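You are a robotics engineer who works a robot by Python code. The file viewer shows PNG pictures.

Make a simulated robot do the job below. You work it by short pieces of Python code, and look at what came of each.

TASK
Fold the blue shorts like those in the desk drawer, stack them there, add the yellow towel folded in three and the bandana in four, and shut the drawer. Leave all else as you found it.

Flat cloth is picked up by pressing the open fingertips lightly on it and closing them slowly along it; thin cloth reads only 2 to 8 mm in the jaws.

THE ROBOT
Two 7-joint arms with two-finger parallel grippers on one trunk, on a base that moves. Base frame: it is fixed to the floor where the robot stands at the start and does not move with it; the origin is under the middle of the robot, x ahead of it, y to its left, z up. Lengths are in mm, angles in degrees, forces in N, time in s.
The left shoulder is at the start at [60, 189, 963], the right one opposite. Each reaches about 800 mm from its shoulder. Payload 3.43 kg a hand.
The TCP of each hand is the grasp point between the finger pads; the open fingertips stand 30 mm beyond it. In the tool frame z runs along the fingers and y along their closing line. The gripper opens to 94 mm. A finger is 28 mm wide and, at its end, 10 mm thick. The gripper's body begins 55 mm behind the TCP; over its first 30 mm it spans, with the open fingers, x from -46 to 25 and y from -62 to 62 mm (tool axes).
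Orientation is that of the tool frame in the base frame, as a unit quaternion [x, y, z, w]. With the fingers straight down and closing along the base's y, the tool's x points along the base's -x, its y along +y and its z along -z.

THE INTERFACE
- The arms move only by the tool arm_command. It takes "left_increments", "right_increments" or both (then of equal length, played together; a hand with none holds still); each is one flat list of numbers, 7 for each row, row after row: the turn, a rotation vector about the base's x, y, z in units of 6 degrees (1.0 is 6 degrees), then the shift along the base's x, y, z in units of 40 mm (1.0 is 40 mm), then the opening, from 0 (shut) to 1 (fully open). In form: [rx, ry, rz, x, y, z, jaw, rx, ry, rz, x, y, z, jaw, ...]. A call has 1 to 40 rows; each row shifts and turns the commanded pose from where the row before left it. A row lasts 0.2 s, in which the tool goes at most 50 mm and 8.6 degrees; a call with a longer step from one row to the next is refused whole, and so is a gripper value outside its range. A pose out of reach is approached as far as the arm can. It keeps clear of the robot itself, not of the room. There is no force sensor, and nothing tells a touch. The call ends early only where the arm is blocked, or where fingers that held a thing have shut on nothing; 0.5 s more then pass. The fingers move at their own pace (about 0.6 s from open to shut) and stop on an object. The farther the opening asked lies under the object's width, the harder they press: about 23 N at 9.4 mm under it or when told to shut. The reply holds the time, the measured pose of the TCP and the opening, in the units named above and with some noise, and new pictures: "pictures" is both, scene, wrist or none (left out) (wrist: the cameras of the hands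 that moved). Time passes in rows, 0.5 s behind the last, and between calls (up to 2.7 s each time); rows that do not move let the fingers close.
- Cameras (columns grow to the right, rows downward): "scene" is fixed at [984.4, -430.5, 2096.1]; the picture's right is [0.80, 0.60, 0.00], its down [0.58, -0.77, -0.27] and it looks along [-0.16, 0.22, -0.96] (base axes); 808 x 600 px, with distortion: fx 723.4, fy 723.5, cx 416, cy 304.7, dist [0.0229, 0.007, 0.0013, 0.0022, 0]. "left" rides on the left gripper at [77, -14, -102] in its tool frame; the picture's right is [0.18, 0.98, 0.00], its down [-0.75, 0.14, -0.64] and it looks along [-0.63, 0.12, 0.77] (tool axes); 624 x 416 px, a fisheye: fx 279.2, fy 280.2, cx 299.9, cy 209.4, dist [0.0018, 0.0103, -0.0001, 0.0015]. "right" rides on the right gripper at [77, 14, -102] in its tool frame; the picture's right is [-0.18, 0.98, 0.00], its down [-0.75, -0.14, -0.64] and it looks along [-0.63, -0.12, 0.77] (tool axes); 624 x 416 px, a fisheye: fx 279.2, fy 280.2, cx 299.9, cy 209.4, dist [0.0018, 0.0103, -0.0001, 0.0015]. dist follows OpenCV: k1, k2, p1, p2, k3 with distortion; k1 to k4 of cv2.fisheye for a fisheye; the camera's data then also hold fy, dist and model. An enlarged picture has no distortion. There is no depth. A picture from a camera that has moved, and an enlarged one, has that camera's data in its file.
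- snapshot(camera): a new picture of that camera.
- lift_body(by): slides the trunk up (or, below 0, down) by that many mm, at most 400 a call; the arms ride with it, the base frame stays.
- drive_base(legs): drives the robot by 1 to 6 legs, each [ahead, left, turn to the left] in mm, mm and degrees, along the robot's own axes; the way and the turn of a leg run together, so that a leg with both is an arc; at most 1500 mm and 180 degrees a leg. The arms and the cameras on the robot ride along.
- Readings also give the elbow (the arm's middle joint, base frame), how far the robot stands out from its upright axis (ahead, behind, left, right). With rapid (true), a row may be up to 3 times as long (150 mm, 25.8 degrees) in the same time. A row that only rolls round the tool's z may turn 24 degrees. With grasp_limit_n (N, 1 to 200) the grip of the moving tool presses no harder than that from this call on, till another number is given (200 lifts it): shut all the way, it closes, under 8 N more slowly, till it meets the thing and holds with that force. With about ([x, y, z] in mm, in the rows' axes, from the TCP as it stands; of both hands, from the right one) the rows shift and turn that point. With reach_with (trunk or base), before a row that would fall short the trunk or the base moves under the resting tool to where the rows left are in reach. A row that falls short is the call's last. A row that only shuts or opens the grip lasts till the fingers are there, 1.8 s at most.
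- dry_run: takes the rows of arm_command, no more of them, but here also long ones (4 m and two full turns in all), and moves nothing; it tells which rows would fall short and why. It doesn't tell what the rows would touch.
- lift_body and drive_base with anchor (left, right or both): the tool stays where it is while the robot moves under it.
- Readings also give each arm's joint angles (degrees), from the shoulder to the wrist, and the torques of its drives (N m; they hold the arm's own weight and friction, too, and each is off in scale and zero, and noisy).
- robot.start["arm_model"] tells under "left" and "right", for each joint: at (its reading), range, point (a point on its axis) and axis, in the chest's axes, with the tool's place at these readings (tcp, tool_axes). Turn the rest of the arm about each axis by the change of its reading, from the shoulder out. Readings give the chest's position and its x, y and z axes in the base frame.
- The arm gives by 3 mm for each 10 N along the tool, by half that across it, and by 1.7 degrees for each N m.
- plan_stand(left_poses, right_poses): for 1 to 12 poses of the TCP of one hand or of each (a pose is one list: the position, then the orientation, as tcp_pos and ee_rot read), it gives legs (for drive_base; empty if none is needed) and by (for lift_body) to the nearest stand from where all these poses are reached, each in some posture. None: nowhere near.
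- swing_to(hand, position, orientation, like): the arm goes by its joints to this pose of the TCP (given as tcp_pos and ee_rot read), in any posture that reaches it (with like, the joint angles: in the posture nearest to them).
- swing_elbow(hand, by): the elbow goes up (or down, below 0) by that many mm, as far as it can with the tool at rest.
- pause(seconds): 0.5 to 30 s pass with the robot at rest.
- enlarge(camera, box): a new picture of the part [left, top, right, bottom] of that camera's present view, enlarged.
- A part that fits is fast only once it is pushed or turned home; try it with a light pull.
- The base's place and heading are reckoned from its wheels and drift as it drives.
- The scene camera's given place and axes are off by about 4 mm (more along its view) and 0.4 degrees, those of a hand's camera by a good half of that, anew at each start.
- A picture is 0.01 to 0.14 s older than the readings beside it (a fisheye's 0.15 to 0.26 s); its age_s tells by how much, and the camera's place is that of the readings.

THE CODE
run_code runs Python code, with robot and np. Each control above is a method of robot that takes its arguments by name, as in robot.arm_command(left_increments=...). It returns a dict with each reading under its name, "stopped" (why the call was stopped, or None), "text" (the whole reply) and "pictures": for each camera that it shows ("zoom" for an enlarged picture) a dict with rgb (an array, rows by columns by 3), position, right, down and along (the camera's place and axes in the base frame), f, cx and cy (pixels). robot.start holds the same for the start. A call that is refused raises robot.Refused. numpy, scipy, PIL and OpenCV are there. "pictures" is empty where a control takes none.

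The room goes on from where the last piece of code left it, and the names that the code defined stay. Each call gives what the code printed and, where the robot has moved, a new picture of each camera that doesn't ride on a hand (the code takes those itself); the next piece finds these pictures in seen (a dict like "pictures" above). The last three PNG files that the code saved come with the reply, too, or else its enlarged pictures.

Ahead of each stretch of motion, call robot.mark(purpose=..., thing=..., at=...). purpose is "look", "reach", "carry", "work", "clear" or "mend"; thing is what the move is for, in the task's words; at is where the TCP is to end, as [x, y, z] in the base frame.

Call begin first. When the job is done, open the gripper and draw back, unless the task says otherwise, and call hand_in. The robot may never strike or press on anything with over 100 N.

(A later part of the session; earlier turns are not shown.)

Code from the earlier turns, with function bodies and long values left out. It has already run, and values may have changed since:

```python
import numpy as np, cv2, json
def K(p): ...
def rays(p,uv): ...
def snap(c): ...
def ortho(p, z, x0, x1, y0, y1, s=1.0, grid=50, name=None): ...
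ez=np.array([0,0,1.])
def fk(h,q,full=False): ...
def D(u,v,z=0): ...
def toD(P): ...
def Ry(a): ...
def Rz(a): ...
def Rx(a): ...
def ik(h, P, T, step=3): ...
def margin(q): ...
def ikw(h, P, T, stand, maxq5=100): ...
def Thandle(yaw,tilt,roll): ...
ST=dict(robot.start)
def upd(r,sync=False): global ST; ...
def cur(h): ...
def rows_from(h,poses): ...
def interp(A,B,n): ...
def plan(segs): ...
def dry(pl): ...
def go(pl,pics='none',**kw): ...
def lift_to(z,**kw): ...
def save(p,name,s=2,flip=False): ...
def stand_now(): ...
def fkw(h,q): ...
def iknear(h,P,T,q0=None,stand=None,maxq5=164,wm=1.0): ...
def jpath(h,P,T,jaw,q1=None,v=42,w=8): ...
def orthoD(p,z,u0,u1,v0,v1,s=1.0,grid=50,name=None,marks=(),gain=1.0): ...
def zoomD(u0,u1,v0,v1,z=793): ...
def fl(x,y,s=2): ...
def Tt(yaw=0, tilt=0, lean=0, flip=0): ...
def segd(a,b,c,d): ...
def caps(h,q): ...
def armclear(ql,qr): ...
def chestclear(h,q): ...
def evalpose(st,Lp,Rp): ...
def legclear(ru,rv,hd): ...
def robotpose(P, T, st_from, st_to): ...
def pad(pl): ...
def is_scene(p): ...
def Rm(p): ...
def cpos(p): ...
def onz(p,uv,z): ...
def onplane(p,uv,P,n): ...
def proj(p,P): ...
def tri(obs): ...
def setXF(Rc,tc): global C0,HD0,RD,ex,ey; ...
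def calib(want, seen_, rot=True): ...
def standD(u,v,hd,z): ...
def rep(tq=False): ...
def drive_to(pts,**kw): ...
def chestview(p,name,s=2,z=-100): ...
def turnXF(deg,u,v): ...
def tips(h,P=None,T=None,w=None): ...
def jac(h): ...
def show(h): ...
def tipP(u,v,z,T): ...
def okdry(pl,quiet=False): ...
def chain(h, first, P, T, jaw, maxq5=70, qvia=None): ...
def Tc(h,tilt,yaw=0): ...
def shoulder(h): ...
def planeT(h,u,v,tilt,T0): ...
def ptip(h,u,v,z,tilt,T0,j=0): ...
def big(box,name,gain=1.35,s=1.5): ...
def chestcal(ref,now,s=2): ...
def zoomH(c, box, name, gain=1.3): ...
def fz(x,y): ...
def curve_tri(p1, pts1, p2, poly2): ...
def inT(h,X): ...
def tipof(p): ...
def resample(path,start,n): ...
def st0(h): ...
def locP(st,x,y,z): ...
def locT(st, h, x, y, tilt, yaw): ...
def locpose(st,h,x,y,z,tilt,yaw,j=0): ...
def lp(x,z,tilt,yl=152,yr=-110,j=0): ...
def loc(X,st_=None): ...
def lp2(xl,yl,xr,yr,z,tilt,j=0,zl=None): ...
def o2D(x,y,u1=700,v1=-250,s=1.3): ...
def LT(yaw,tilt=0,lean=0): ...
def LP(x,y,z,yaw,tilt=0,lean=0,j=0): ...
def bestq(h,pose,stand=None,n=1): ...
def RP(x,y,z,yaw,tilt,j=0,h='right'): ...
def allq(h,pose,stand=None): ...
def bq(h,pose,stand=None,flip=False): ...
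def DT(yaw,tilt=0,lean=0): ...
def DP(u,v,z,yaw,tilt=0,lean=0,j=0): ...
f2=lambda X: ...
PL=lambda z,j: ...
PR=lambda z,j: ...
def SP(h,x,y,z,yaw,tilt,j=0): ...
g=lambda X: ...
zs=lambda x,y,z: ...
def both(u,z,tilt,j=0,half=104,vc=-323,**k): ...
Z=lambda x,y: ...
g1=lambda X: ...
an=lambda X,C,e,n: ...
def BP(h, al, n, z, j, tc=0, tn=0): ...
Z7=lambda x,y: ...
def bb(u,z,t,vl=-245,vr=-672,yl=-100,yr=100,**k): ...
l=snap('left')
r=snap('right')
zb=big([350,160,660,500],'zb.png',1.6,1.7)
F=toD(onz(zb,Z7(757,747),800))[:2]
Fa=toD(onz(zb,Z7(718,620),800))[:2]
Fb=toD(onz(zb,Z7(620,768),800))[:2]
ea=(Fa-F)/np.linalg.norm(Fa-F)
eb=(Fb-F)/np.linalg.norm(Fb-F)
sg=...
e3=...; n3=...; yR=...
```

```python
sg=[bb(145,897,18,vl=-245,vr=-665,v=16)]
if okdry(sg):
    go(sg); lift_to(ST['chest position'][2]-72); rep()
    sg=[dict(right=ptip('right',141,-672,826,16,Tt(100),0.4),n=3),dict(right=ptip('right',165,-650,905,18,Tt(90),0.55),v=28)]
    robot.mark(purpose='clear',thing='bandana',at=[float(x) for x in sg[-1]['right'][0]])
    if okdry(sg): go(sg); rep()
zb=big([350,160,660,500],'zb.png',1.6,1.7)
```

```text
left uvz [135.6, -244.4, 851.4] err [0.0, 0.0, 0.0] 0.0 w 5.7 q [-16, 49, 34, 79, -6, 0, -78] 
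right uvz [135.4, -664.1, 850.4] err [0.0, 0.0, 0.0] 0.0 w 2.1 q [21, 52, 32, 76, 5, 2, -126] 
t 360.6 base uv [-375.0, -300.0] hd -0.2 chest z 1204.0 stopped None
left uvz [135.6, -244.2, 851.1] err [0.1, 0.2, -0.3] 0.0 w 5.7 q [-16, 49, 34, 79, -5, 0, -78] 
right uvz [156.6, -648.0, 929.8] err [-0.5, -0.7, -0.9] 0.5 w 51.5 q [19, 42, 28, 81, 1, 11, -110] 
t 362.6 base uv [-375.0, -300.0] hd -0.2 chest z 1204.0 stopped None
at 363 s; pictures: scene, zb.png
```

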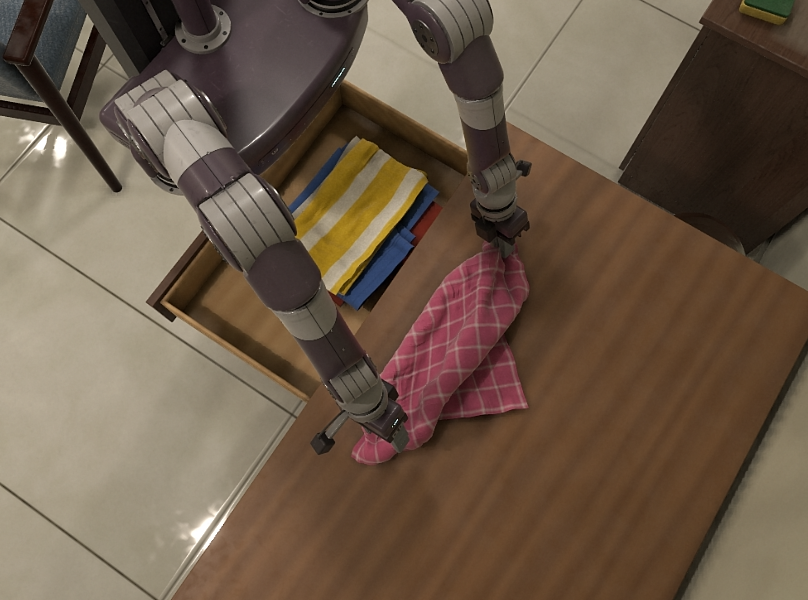

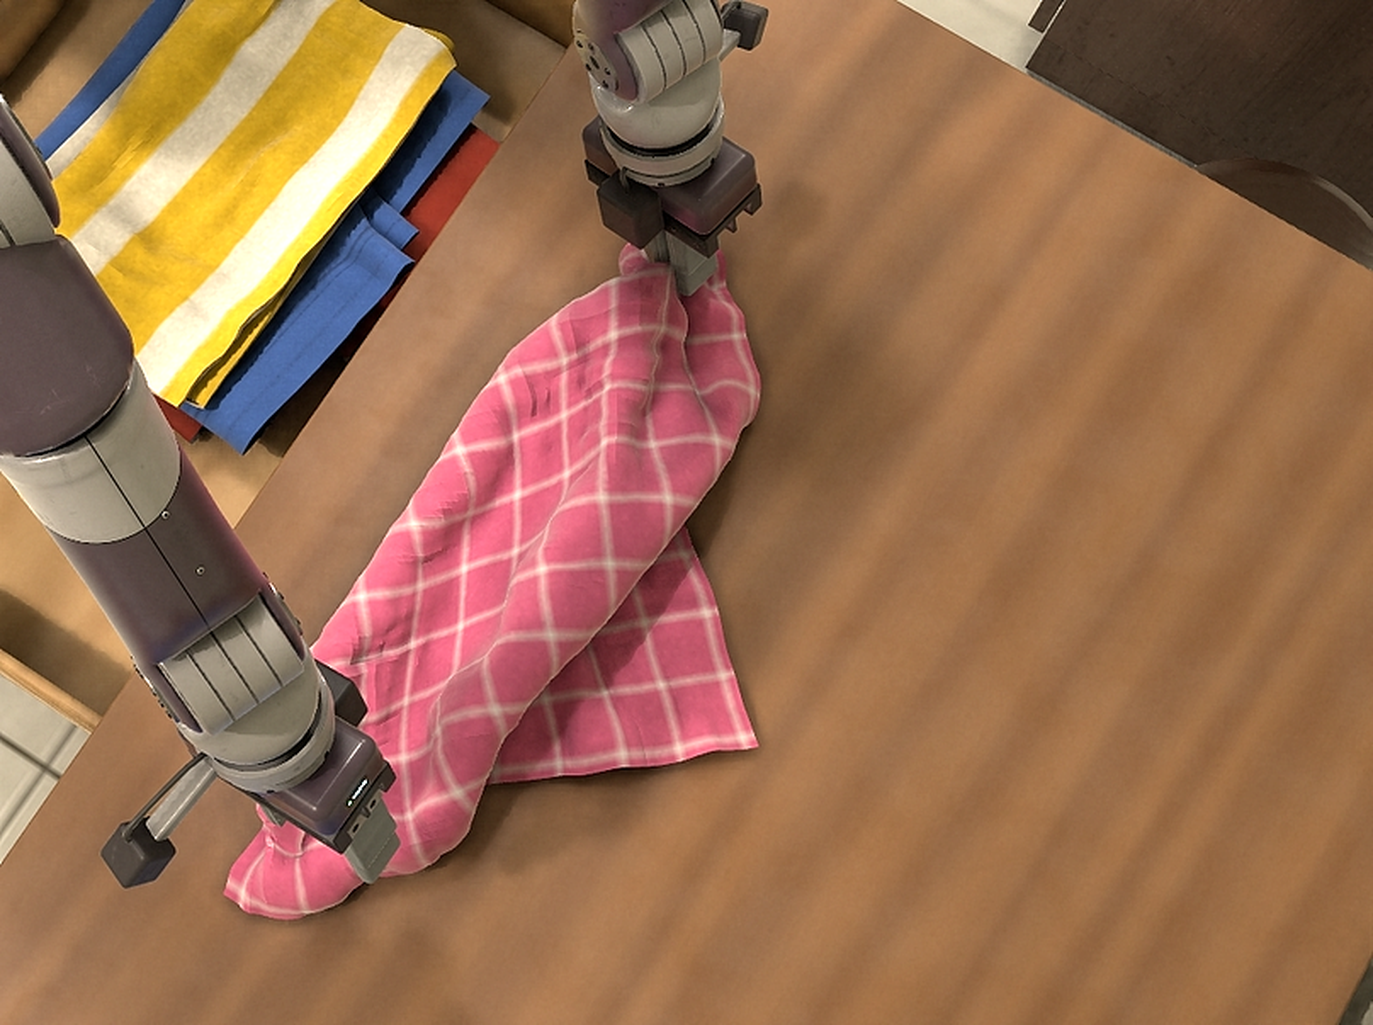

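```python
C3=F.copy(); n3=ea.copy(); e3=np.array([-n3[1],n3[0]]); yR=46
t_=BP('right',22,33,850,0.6,20)
robot.mark(purpose='reach',thing='bandana',at=[float(x) for x in BP('right',22,33,806,0.6,20)[0]])
a=jpath('right',*t_,q1=np.array(bq('right',t_),float),v=28,w=6)
a=[(P+ez*15*np.sin(np.pi*(i+1)/len(a)),T,j) for i,(P,T,j) in enumerate(a)]
print([tuple(toD(tipof(x)).round().astype(int).tolist()) for x in a[::2]])
if okdry({'right':a}): go({'right':a}); rep()
zr=zoomH('right',[400,300,920,820],'zr.png')
```

```text
[(185, -638, 903), (223, -607, 897), (255, -567, 886), (279, -520, 869), (296, -467, 850)]
left uvz [135.4, -243.9, 851.3] err [-0.1, 0.5, -0.1] 0.1 w 2.1 q [-16, 49, 33, 80, -5, 0, -78] 
right uvz [289.9, -473.9, 874.5] err [0.2, -0.3, -0.9] 0.5 w 57.5 q [4, 80, 6, 40, 24, 43, -66] 
t 365.1 base uv [-375.0, -300.0] hd -0.2 chest z 1203.7 stopped None
at 365 s; pictures: scene, zr.png
```

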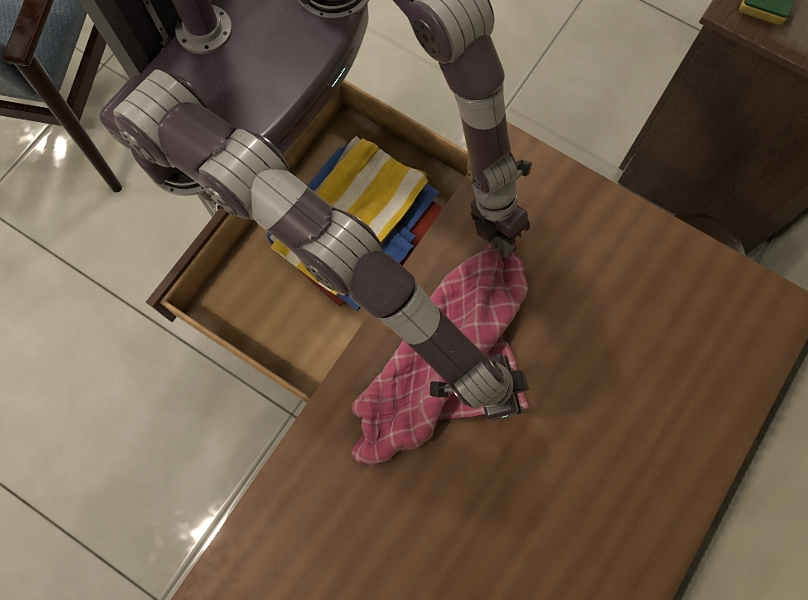

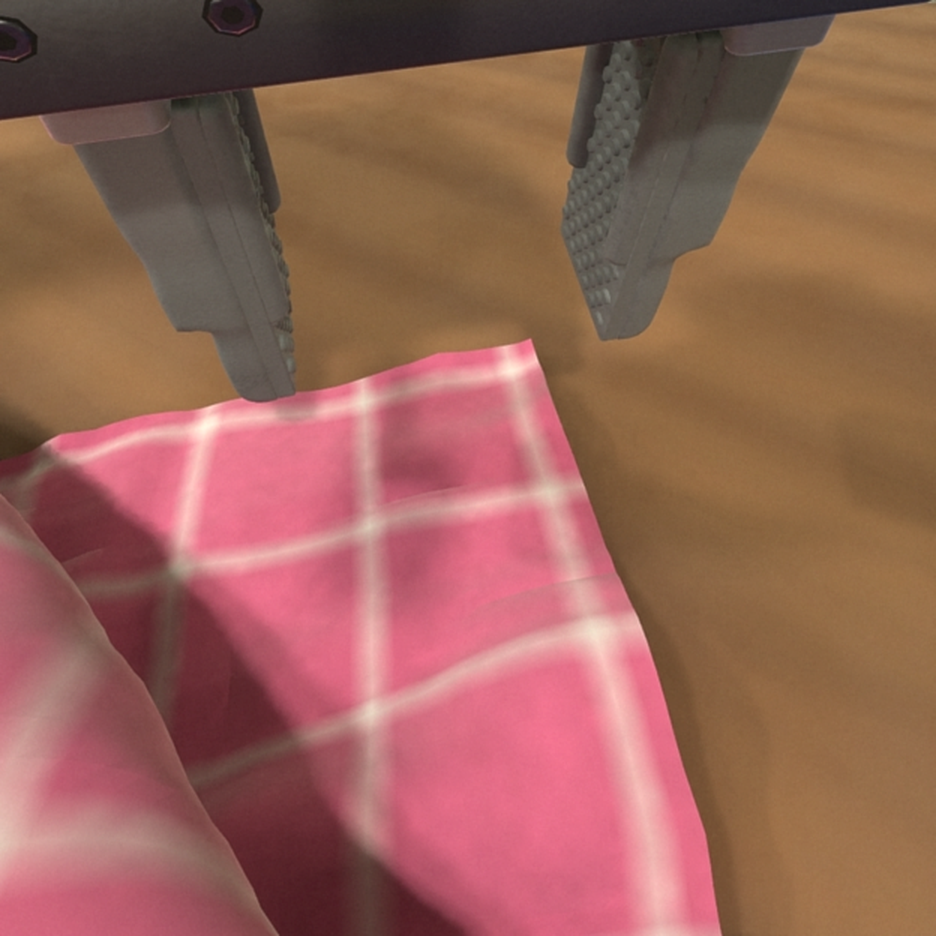

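```python
c=g1(onz(zr,fz(532,340),801))[:2]; s1=g1(onz(zr,fz(612,560),801))[:2]; h1=g1(onz(zr,fz(210,405),801))[:2]
print(c,s1,h1,np.linalg.norm(h1-c),[g1(onz(zr,fz(*xy),801))[:2] for xy in ((515,370),(363,402),(205,425),(548,492),(372,527))])
C3=c; e3=(s1-c)/np.linalg.norm(s1-c); n3=np.array([e3[1],-e3[0]]); yR=np.degrees(np.arctan2(n3[1],n3[0]))-90; print(e3,n3,yR)
# lower fingertip corner is 13 mm beyond the centre, on the side away from the held edge
zc=799.8+30*np.cos(np.radians(20))+14*np.sin(np.radians(20))-27*np.cos(np.radians(20)); print('contact z',zc)
sg=[dict(right=BP('right',19,35,815,0.6,20),v=14),dict(right=BP('right',19,35,zc-3.3,0.6,20),v=5)]
if okdry(sg): go(sg); rep(True)
zr=zoomH('right',[400,300,920,820],'zr.png')
```

```text
[ 338.4 -462.3] [ 292.4 -507.7] [ 274.1 -404.4] 86.52687443794557 [array([ 326.4, -464.3]), array([ 296.4, -437.6]), array([ 269.1, -408.7]), array([ 299.1, -489.4]), array([ 271.1, -462.6])]
[-0.71173328 -0.70244981] [-0.70244981  0.71173328] 44.623884311735566
contact z 807.407359868917
left uvz [134.9, -243.8, 851.3] err [-0.6, 0.7, -0.1] 0.1 w 2.1 q [-16, 49, 33, 80, -5, 0, -78] ('tq', [-0.12, -14.03, -8.39, -2.77, 0.02, -0.37, -0.11])
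right uvz [294.7, -458.0, 832.4] err [1.0, -0.7, 2.9] 0.2 w 56.7 q [2, 91, 2, 32, 22, 42, -62] ('tq', [-1.02, -20.81, -10.08, -2.48, -0.23, -0.27, -0.05])
t 366.8 base uv [-375.0, -300.0] hd -0.2 chest z 1203.9 stopped None
at 367 s; pictures: scene, zr.png
```

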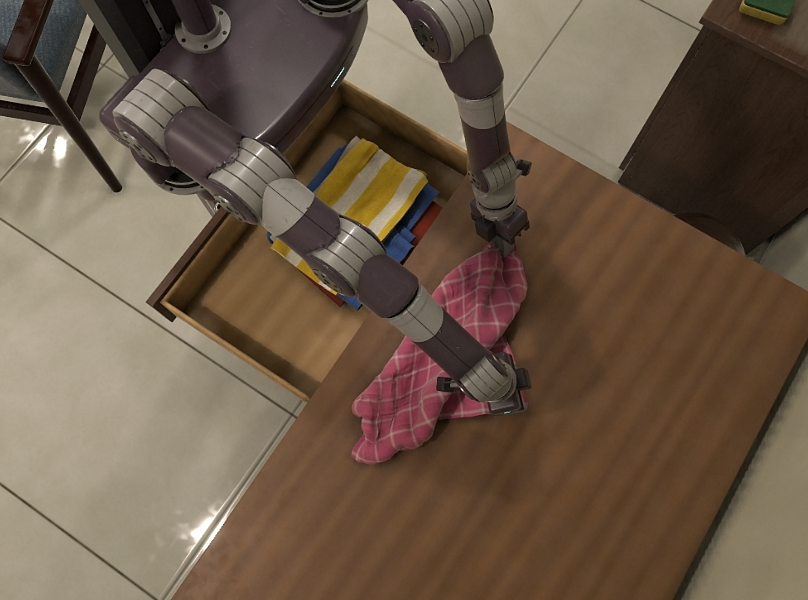

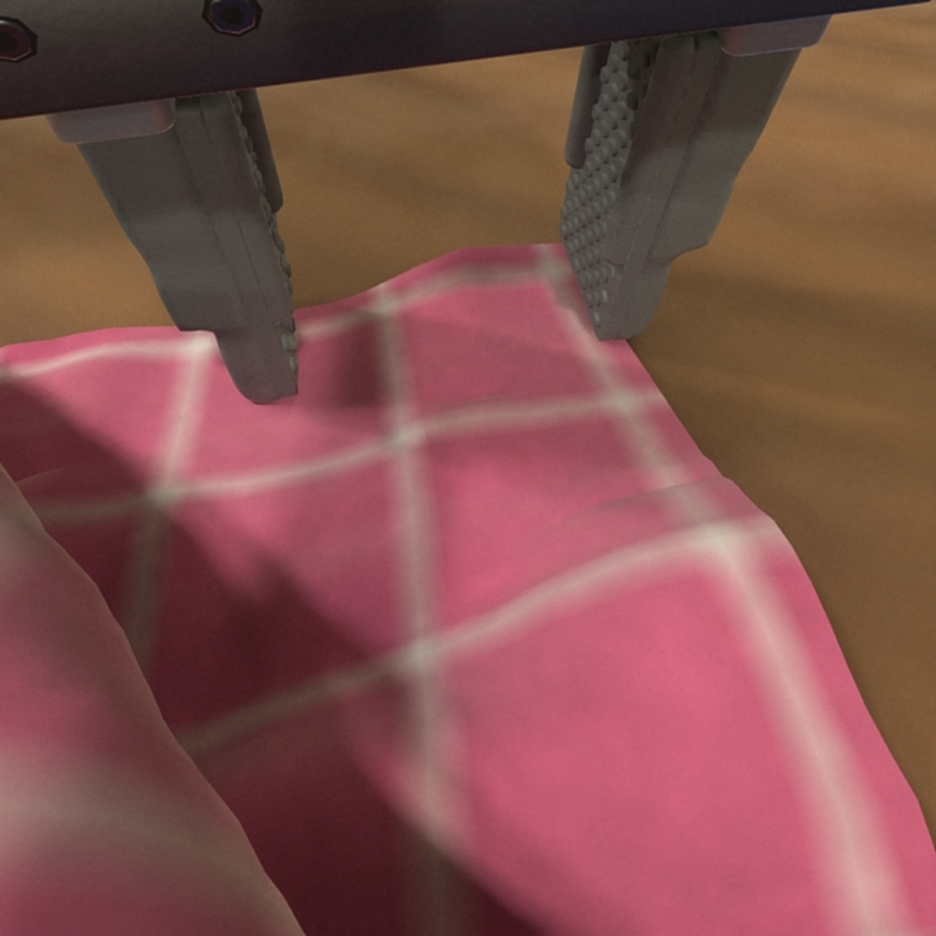

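```python
go([dict(right=BP('right',19,35,zc-3.0,0.0,20),n=10)]); rep()
zr=zoomH('right',[400,300,920,820],'zr.png')
def b2(u,z,t,half=146,vc=-455,yl=-172,yr=0,j=0,**k): return dict(left=ptip('left',u,vc+half,z,t,Tt(yl),j),right=ptip('right',u,vc-half,z,t,Tt(yr),j),**k)
for (u,z,t) in [(330,1215,45),(330,1215,55),(200,1080,30),(60,980,15),(170,930,20),(250,820,22)]:
    s=b2(u,z,t); print(u,z,t,bq('left',s['left']),bq('right',s['right']))
```

```text
left uvz [135.1, -243.7, 851.3] err [-0.4, 0.7, -0.1] 0.1 w 2.1 q [-16, 49, 33, 80, -5, 0, -78] 
right uvz [294.8, -457.8, 832.4] err [1.1, -0.6, 2.6] 0.4 w 12.5 q [2, 91, 3, 33, 22, 42, -62] 
t 370.6 base uv [-375.0, -300.0] hd -0.2 chest z 1203.8 stopped None
330 1215 45 [-17, 28, 37, 33, 0, 37, -155] [10, 34, 6, 69, 0, 26, -10]
330 1215 55 [-17, 16, 62, 21, 0, 26, -155] [10, 26, 17, 74, 0, 8, -10]
200 1080 30 [-21, 4, 70, 43, 0, 33, -151] [12, 22, 20, 93, 0, 15, -12]
60 980 15 [-28, 12, 46, 90, 0, 17, -144] [17, 18, 28, 111, 0, 8, -17]
170 930 20 [-22, 22, 71, 39, 0, 27, -150] [13, 38, 24, 89, 0, 8, -13]
250 820 22 [-19, 64, 45, 23, 0, 26, -152] [11, 67, 18, 61, 0, 11, -11]
at 371 s; pictures: scene, zr.png
```

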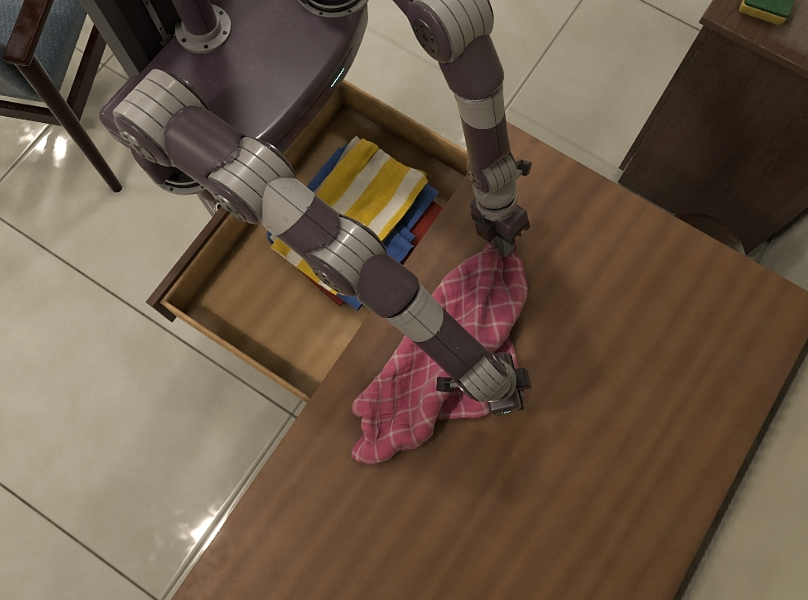

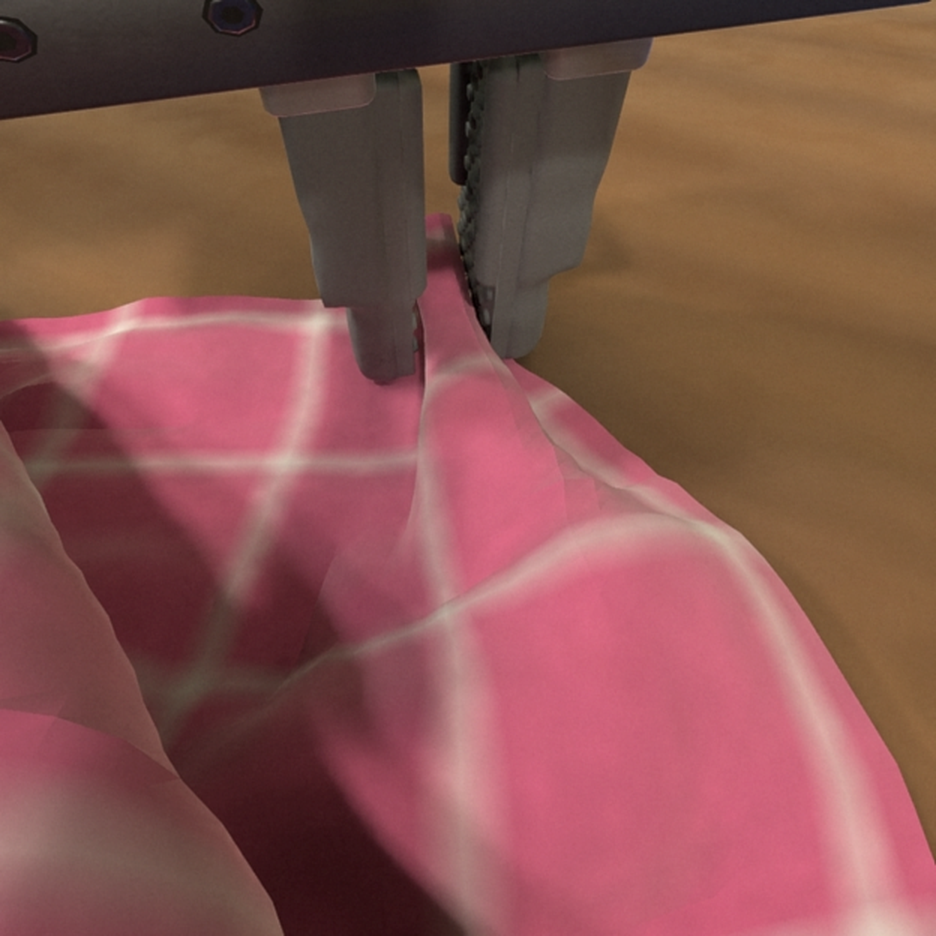

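```python
sg=[dict(left=ptip('left',155,-250,860,19,Tt(-106)),right=BP('right',19,33,850,0.0,20),v=12),
    dict(left=ptip('left',240,-280,1030,32,Tt(-140)),right=ptip('right',300,-540,1030,32,Tt(22)),v=28,w=7),
    b2(330,1220,46,v=28,w=7)]
robot.mark(purpose='work',thing='bandana',at=[float(x) for x in sg[-1]['right'][0]])
if okdry(sg): go(sg); rep()
l=snap('left'); r=snap('right'); save(l,'l.png',2,True); save(r,'r.png',2,True)
zb=big([420,230,730,570],'zb.png',1.6,1.7)
```

```text
left uvz [311.6, -303.3, 1237.6] err [0.1, -0.0, -1.2] 0.5 w 2.1 q [-17, 38, 4, 65, 1, 27, -155] 
right uvz [311.1, -598.0, 1237.4] err [0.2, -0.3, -1.4] 0.5 w 11.7 q [10, 32, 8, 68, 0, 25, -10] 
t 375.0 base uv [-375.0, -300.0] hd -0.2 chest z 1203.9 stopped None
at 376 s; pictures: scene, l.png, r.png, zb.png
```

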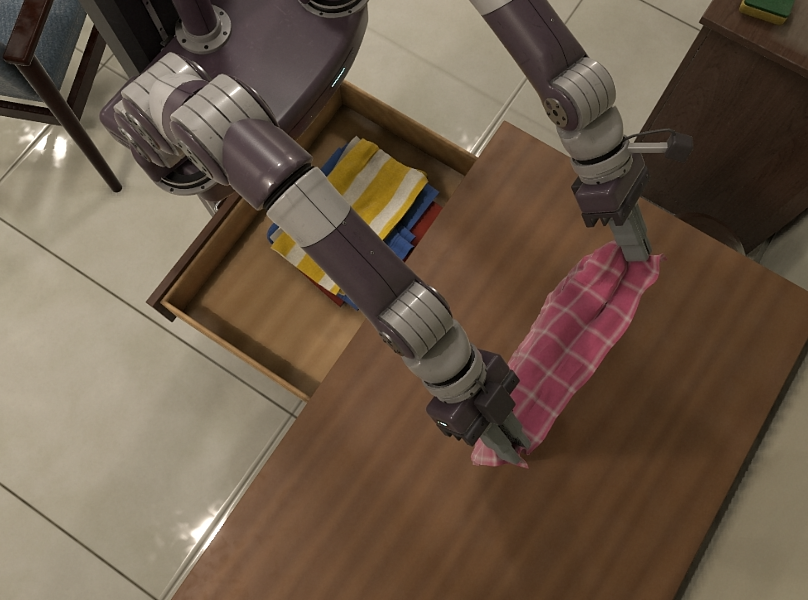

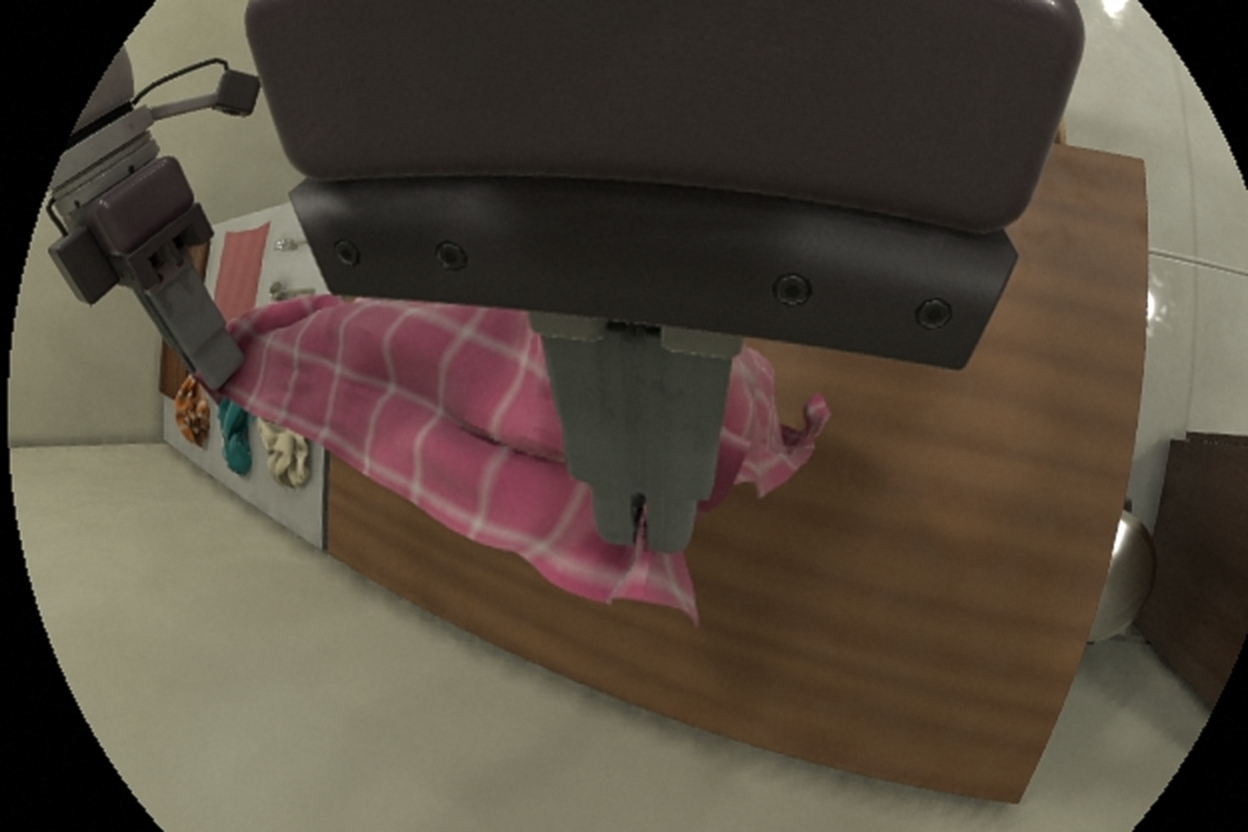

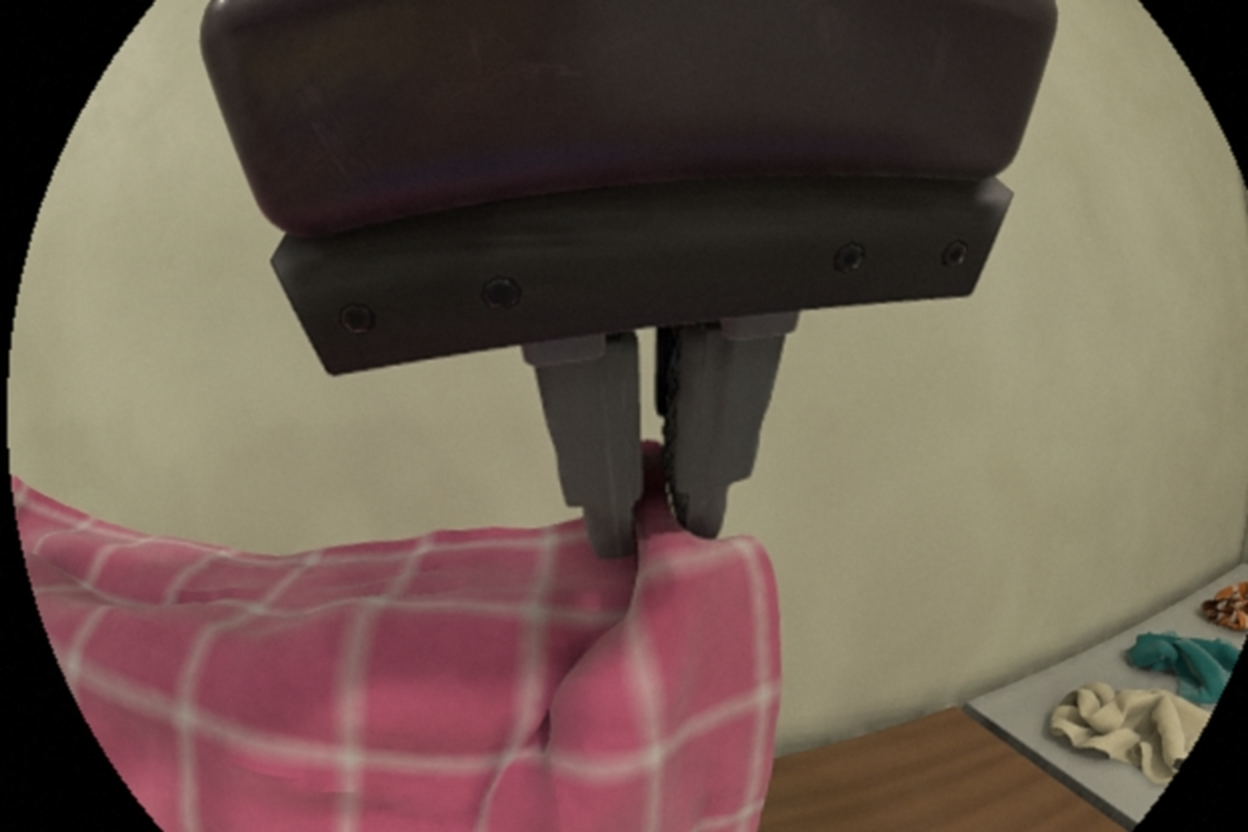

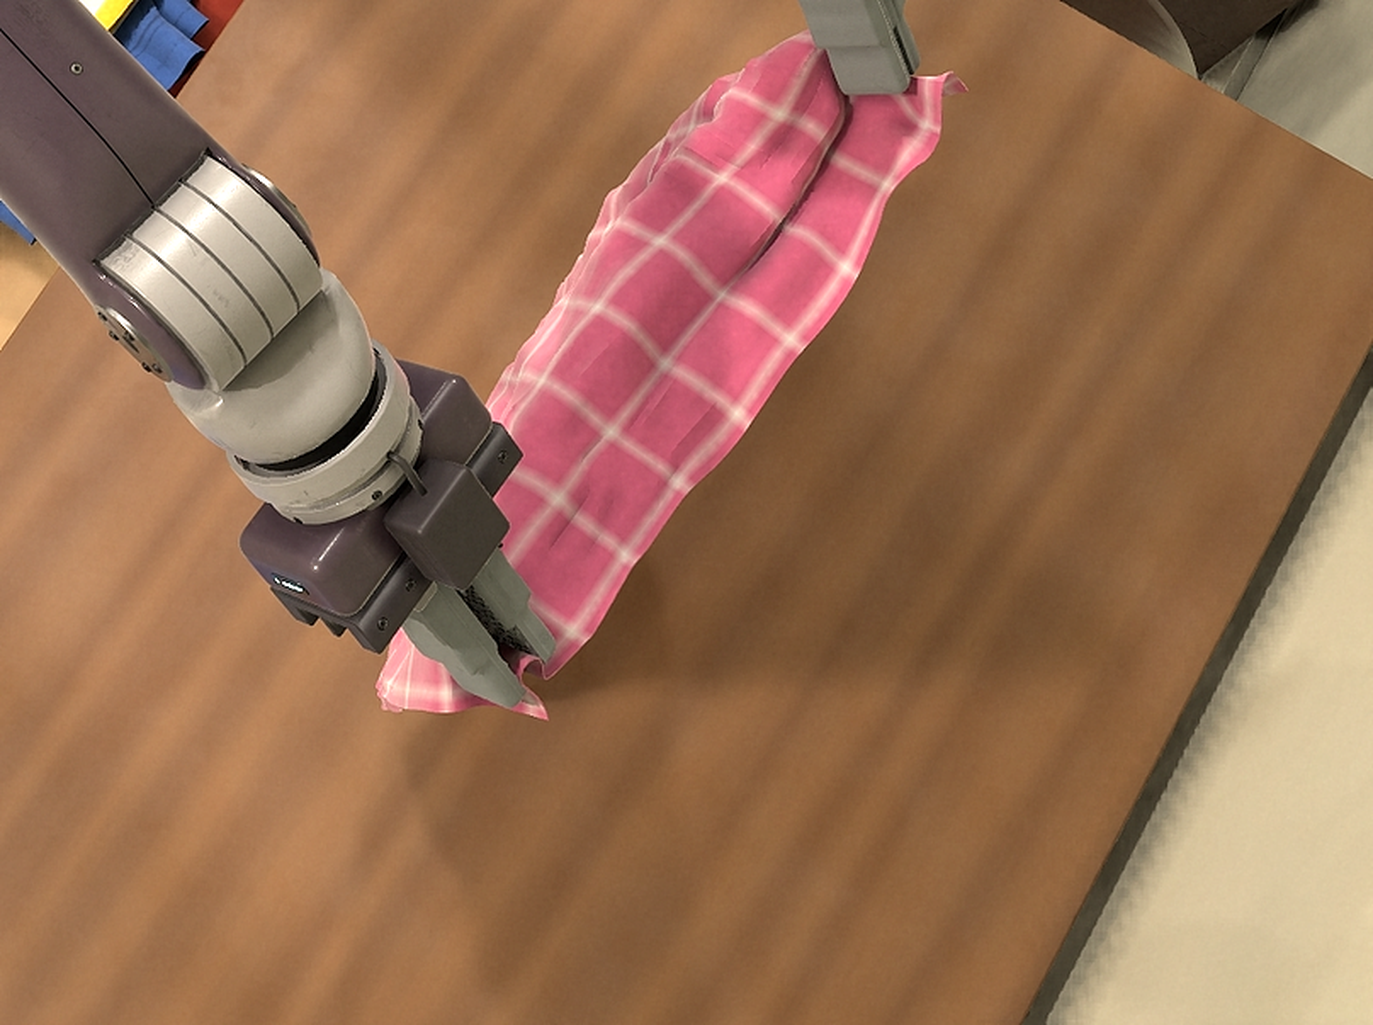

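```python
zl=zoomH('left',[660,330,880,550],'zl.png',1.6)
l=snap('left'); r=snap('right'); p=snap('scene'); save(r,'r.png',2,True)
for z in (850,900,950,1000,1050): print(z,toD(onz(l,fl(818,397),z)).round(),toD(onz(l,fl(762,497),z)).round())
```

```text
850 [ 295. -320.  850.] [ 395. -356.  850.]
900 [ 295. -313.  900.] [ 385. -346.  900.]
950 [ 295. -307.  950.] [ 375. -335.  950.]
1000 [ 296. -300. 1000.] [ 365. -325. 1000.]
1050 [ 296. -293. 1050.] [ 355. -314. 1050.]
at 377 s; pictures: zl.png, r.png
```

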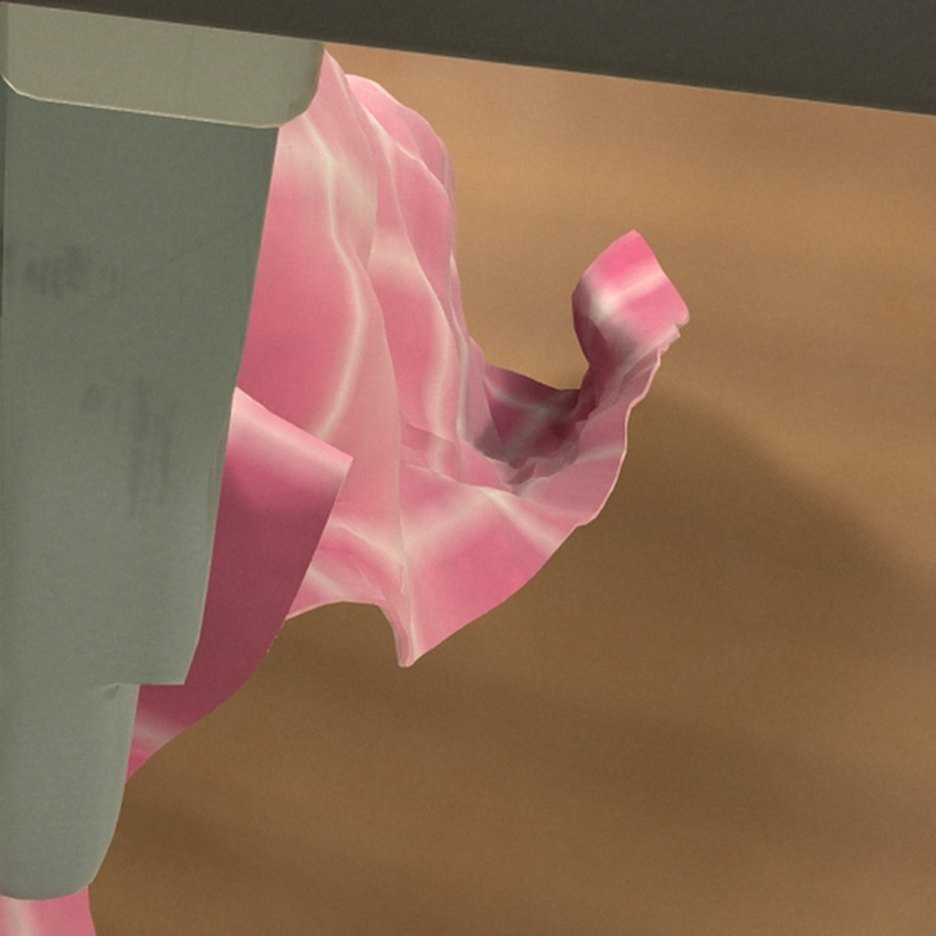

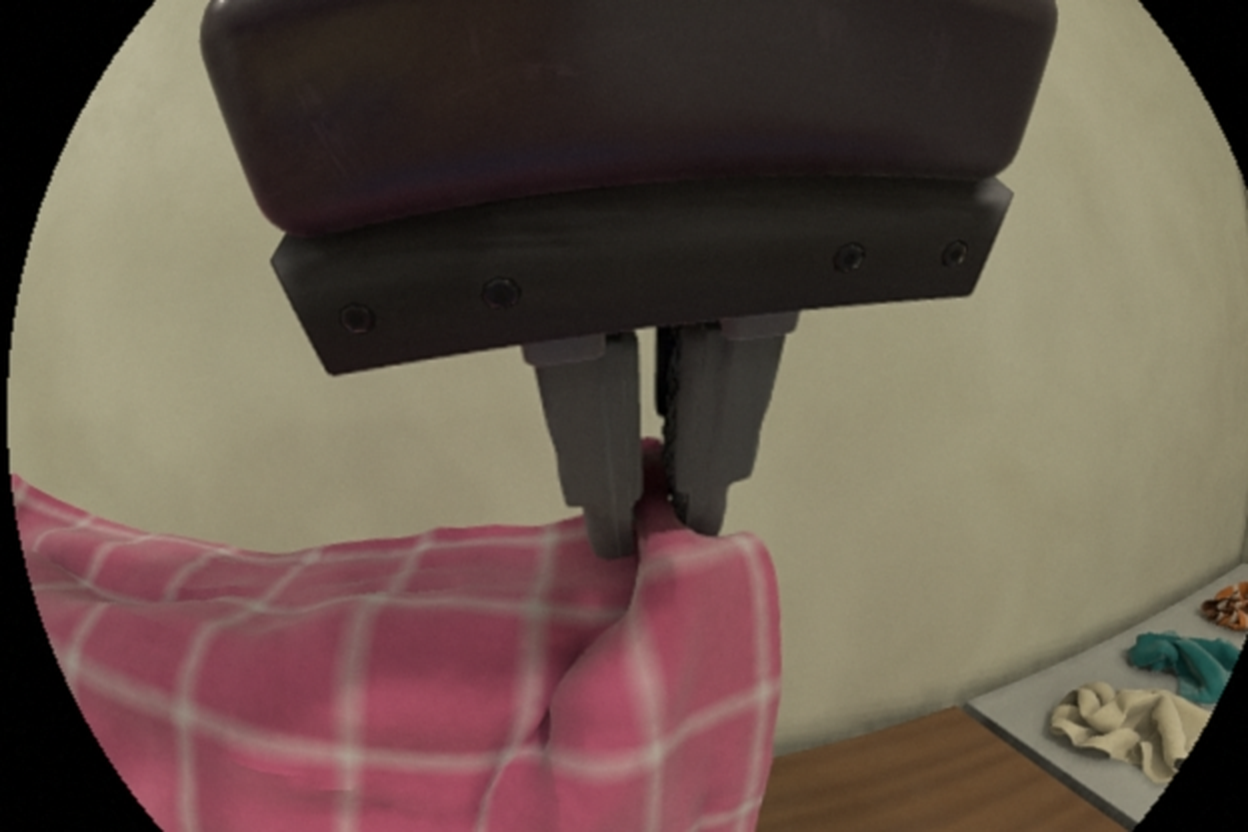

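```python
sg=[b2(130,1190,32,half=148,v=30),b2(-5,1150,24,half=149,v=24),b2(5,1125,24,half=150,v=14),b2(100,1085,24,half=150,v=20),b2(235,975,30,half=150,v=22)]
for s in sg: print(bq('left',s['left']),bq('right',s['right']))
print(bq('left',b2(378,825,48)['left']),bq('right',b2(378,825,48)['right']))
robot.mark(purpose='work',thing='bandana',at=[float(x) for x in sg[-1]['right'][0]])
if okdry(sg): go(sg); rep()
l=snap('left'); r=snap('right'); save(l,'l.png',2,True); save(r,'r.png',2,True)
zb=big([330,200,640,500],'zb.png',1.6,1.7)
```

```text
[-24, 9, 10, 103, 0, 26, -148] [14, 6, 7, 111, 0, 24, -15]
[-33, 2, 0, 131, 0, 23, -139] [20, -8, 7, 134, 0, 23, -21]
[-32, 3, 6, 129, 0, 18, -140] [20, -4, 9, 134, 0, 17, -20]
[-25, 10, 25, 102, 0, 19, -147] [16, 14, 10, 118, 0, 14, -16]
[-19, 23, 75, 25, 0, 27, -152] [12, 37, 25, 82, 0, 6, -12]
[-16, 96, 9, 21, 0, 6, -156] [9, 89, 10, 37, 0, -4, -9]
left uvz [224.3, -300.3, 996.9] err [2.0, 0.1, -1.5] 0.5 w 2.1 q [-19, 42, 21, 78, 3, 8, -155] 
right uvz [221.4, -602.5, 996.6] err [-0.4, -0.3, -1.8] 0.5 w 11.7 q [12, 38, 25, 81, -2, 6, -11] 
t 384.1 base uv [-375.0, -300.0] hd -0.2 chest z 1207.5 stopped None
at 384 s; pictures: scene, l.png, r.png, zb.png
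```

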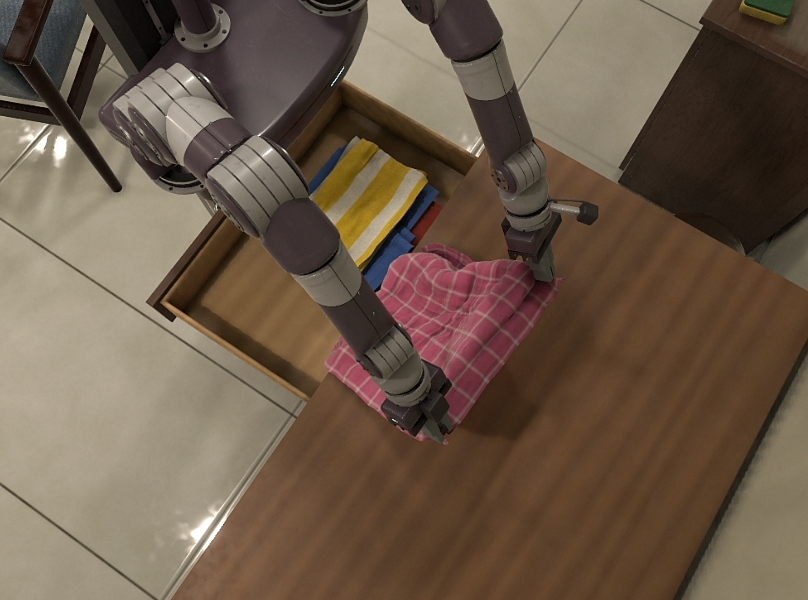

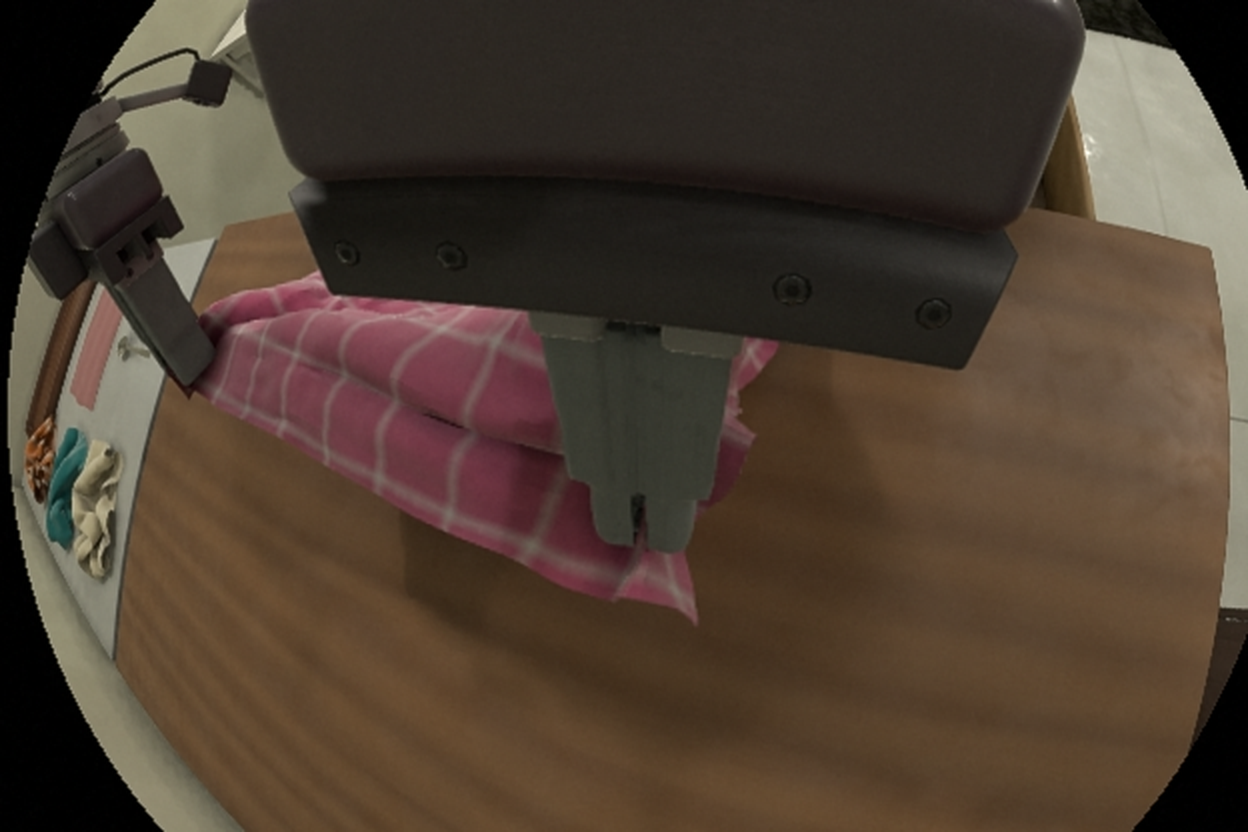

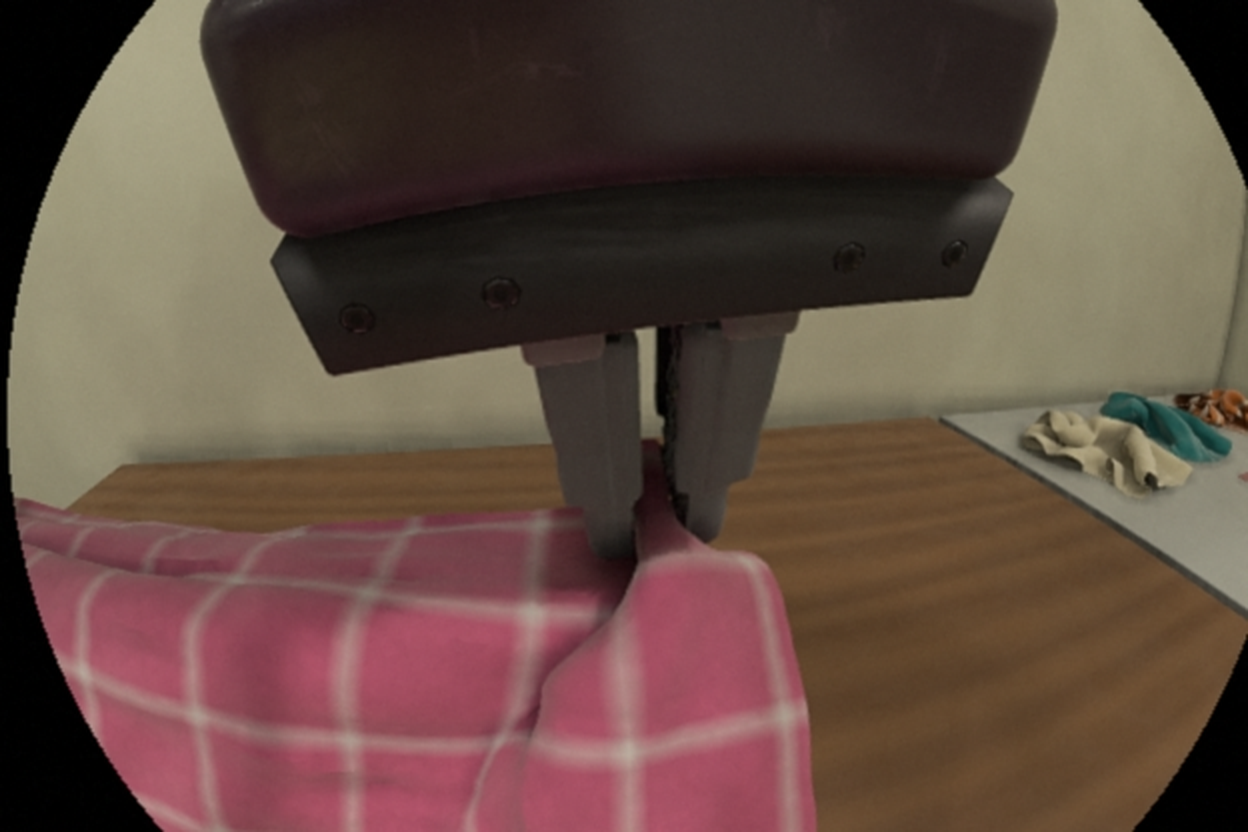

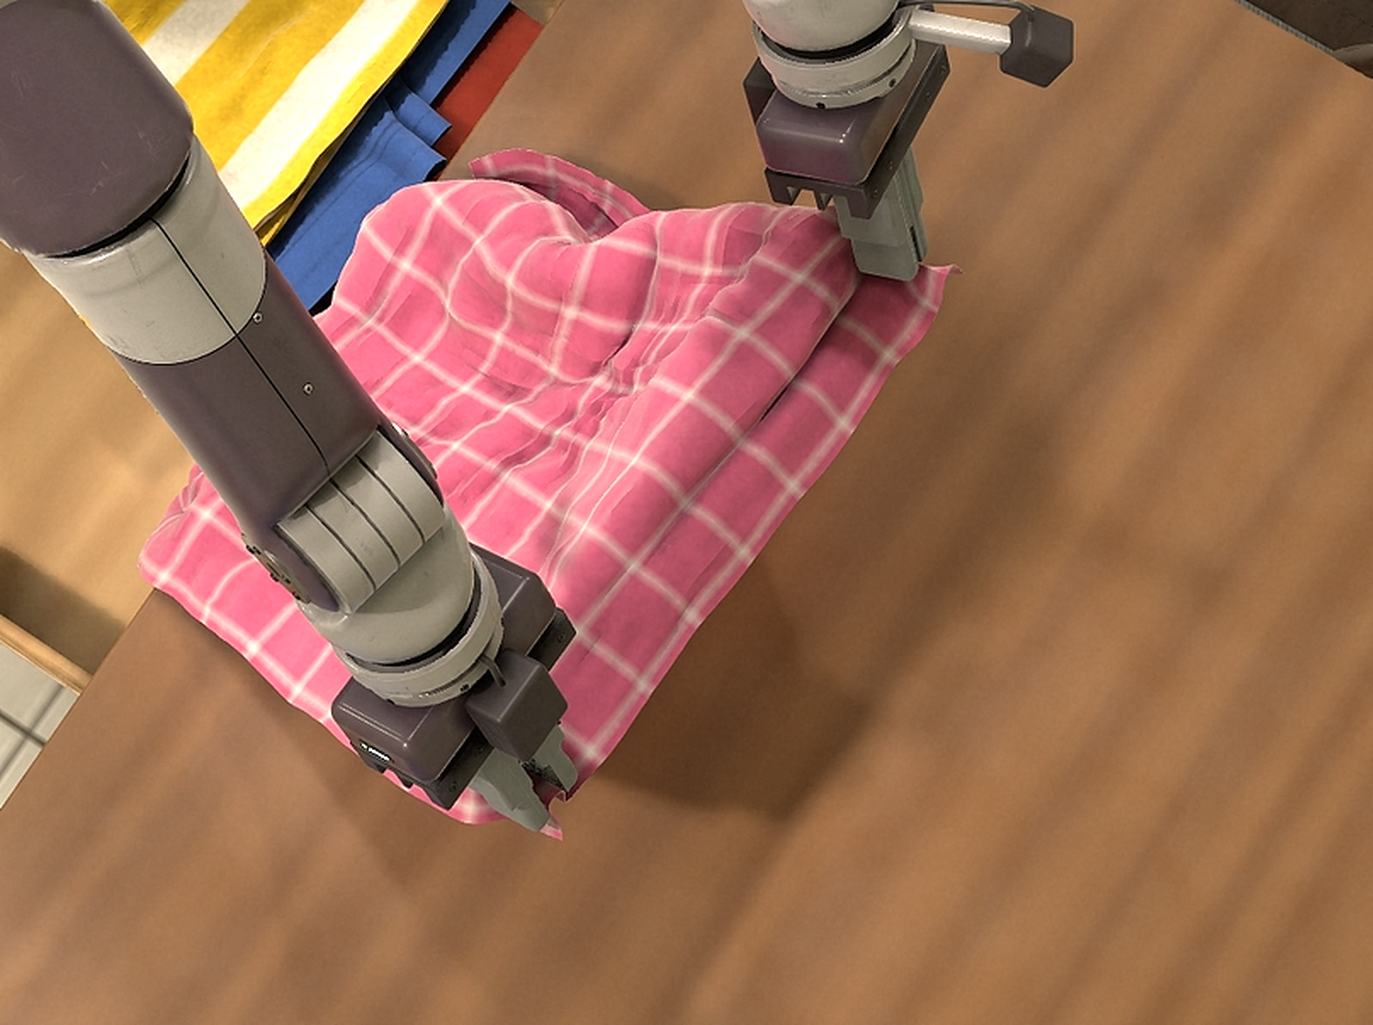

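```python
sg=[b2(330,900,40,half=151,v=22),b2(385,850,48,half=151,v=18),b2(402,835,51,half=151,v=12)]
print(bq('left',sg[-1]['left']),bq('right',sg[-1]['right']))
if okdry(sg): go(sg); rep()
l=snap('left'); r=snap('right'); save(l,'l.png',2,True)
zb=big([340,210,650,510],'zb.png',1.6,1.7)
orthoD(zb,805,-40,460,-700,-200,1.9,50,'o.png',gain=1.5);
```

```text
None [9, 99, 0, 30, -11, 0, 4]
DRY 13 left hand would fall short: row 13 (row 13: the arm is stretched; short by 9.0 mm and 1.0 degrees; the last pose is in reach with the trunk moved by -50.0 mm; with reach_with the robot looks for a place from which the rows are in reach)
at 384 s; pictures: scene, l.png, zb.png, o.png
```

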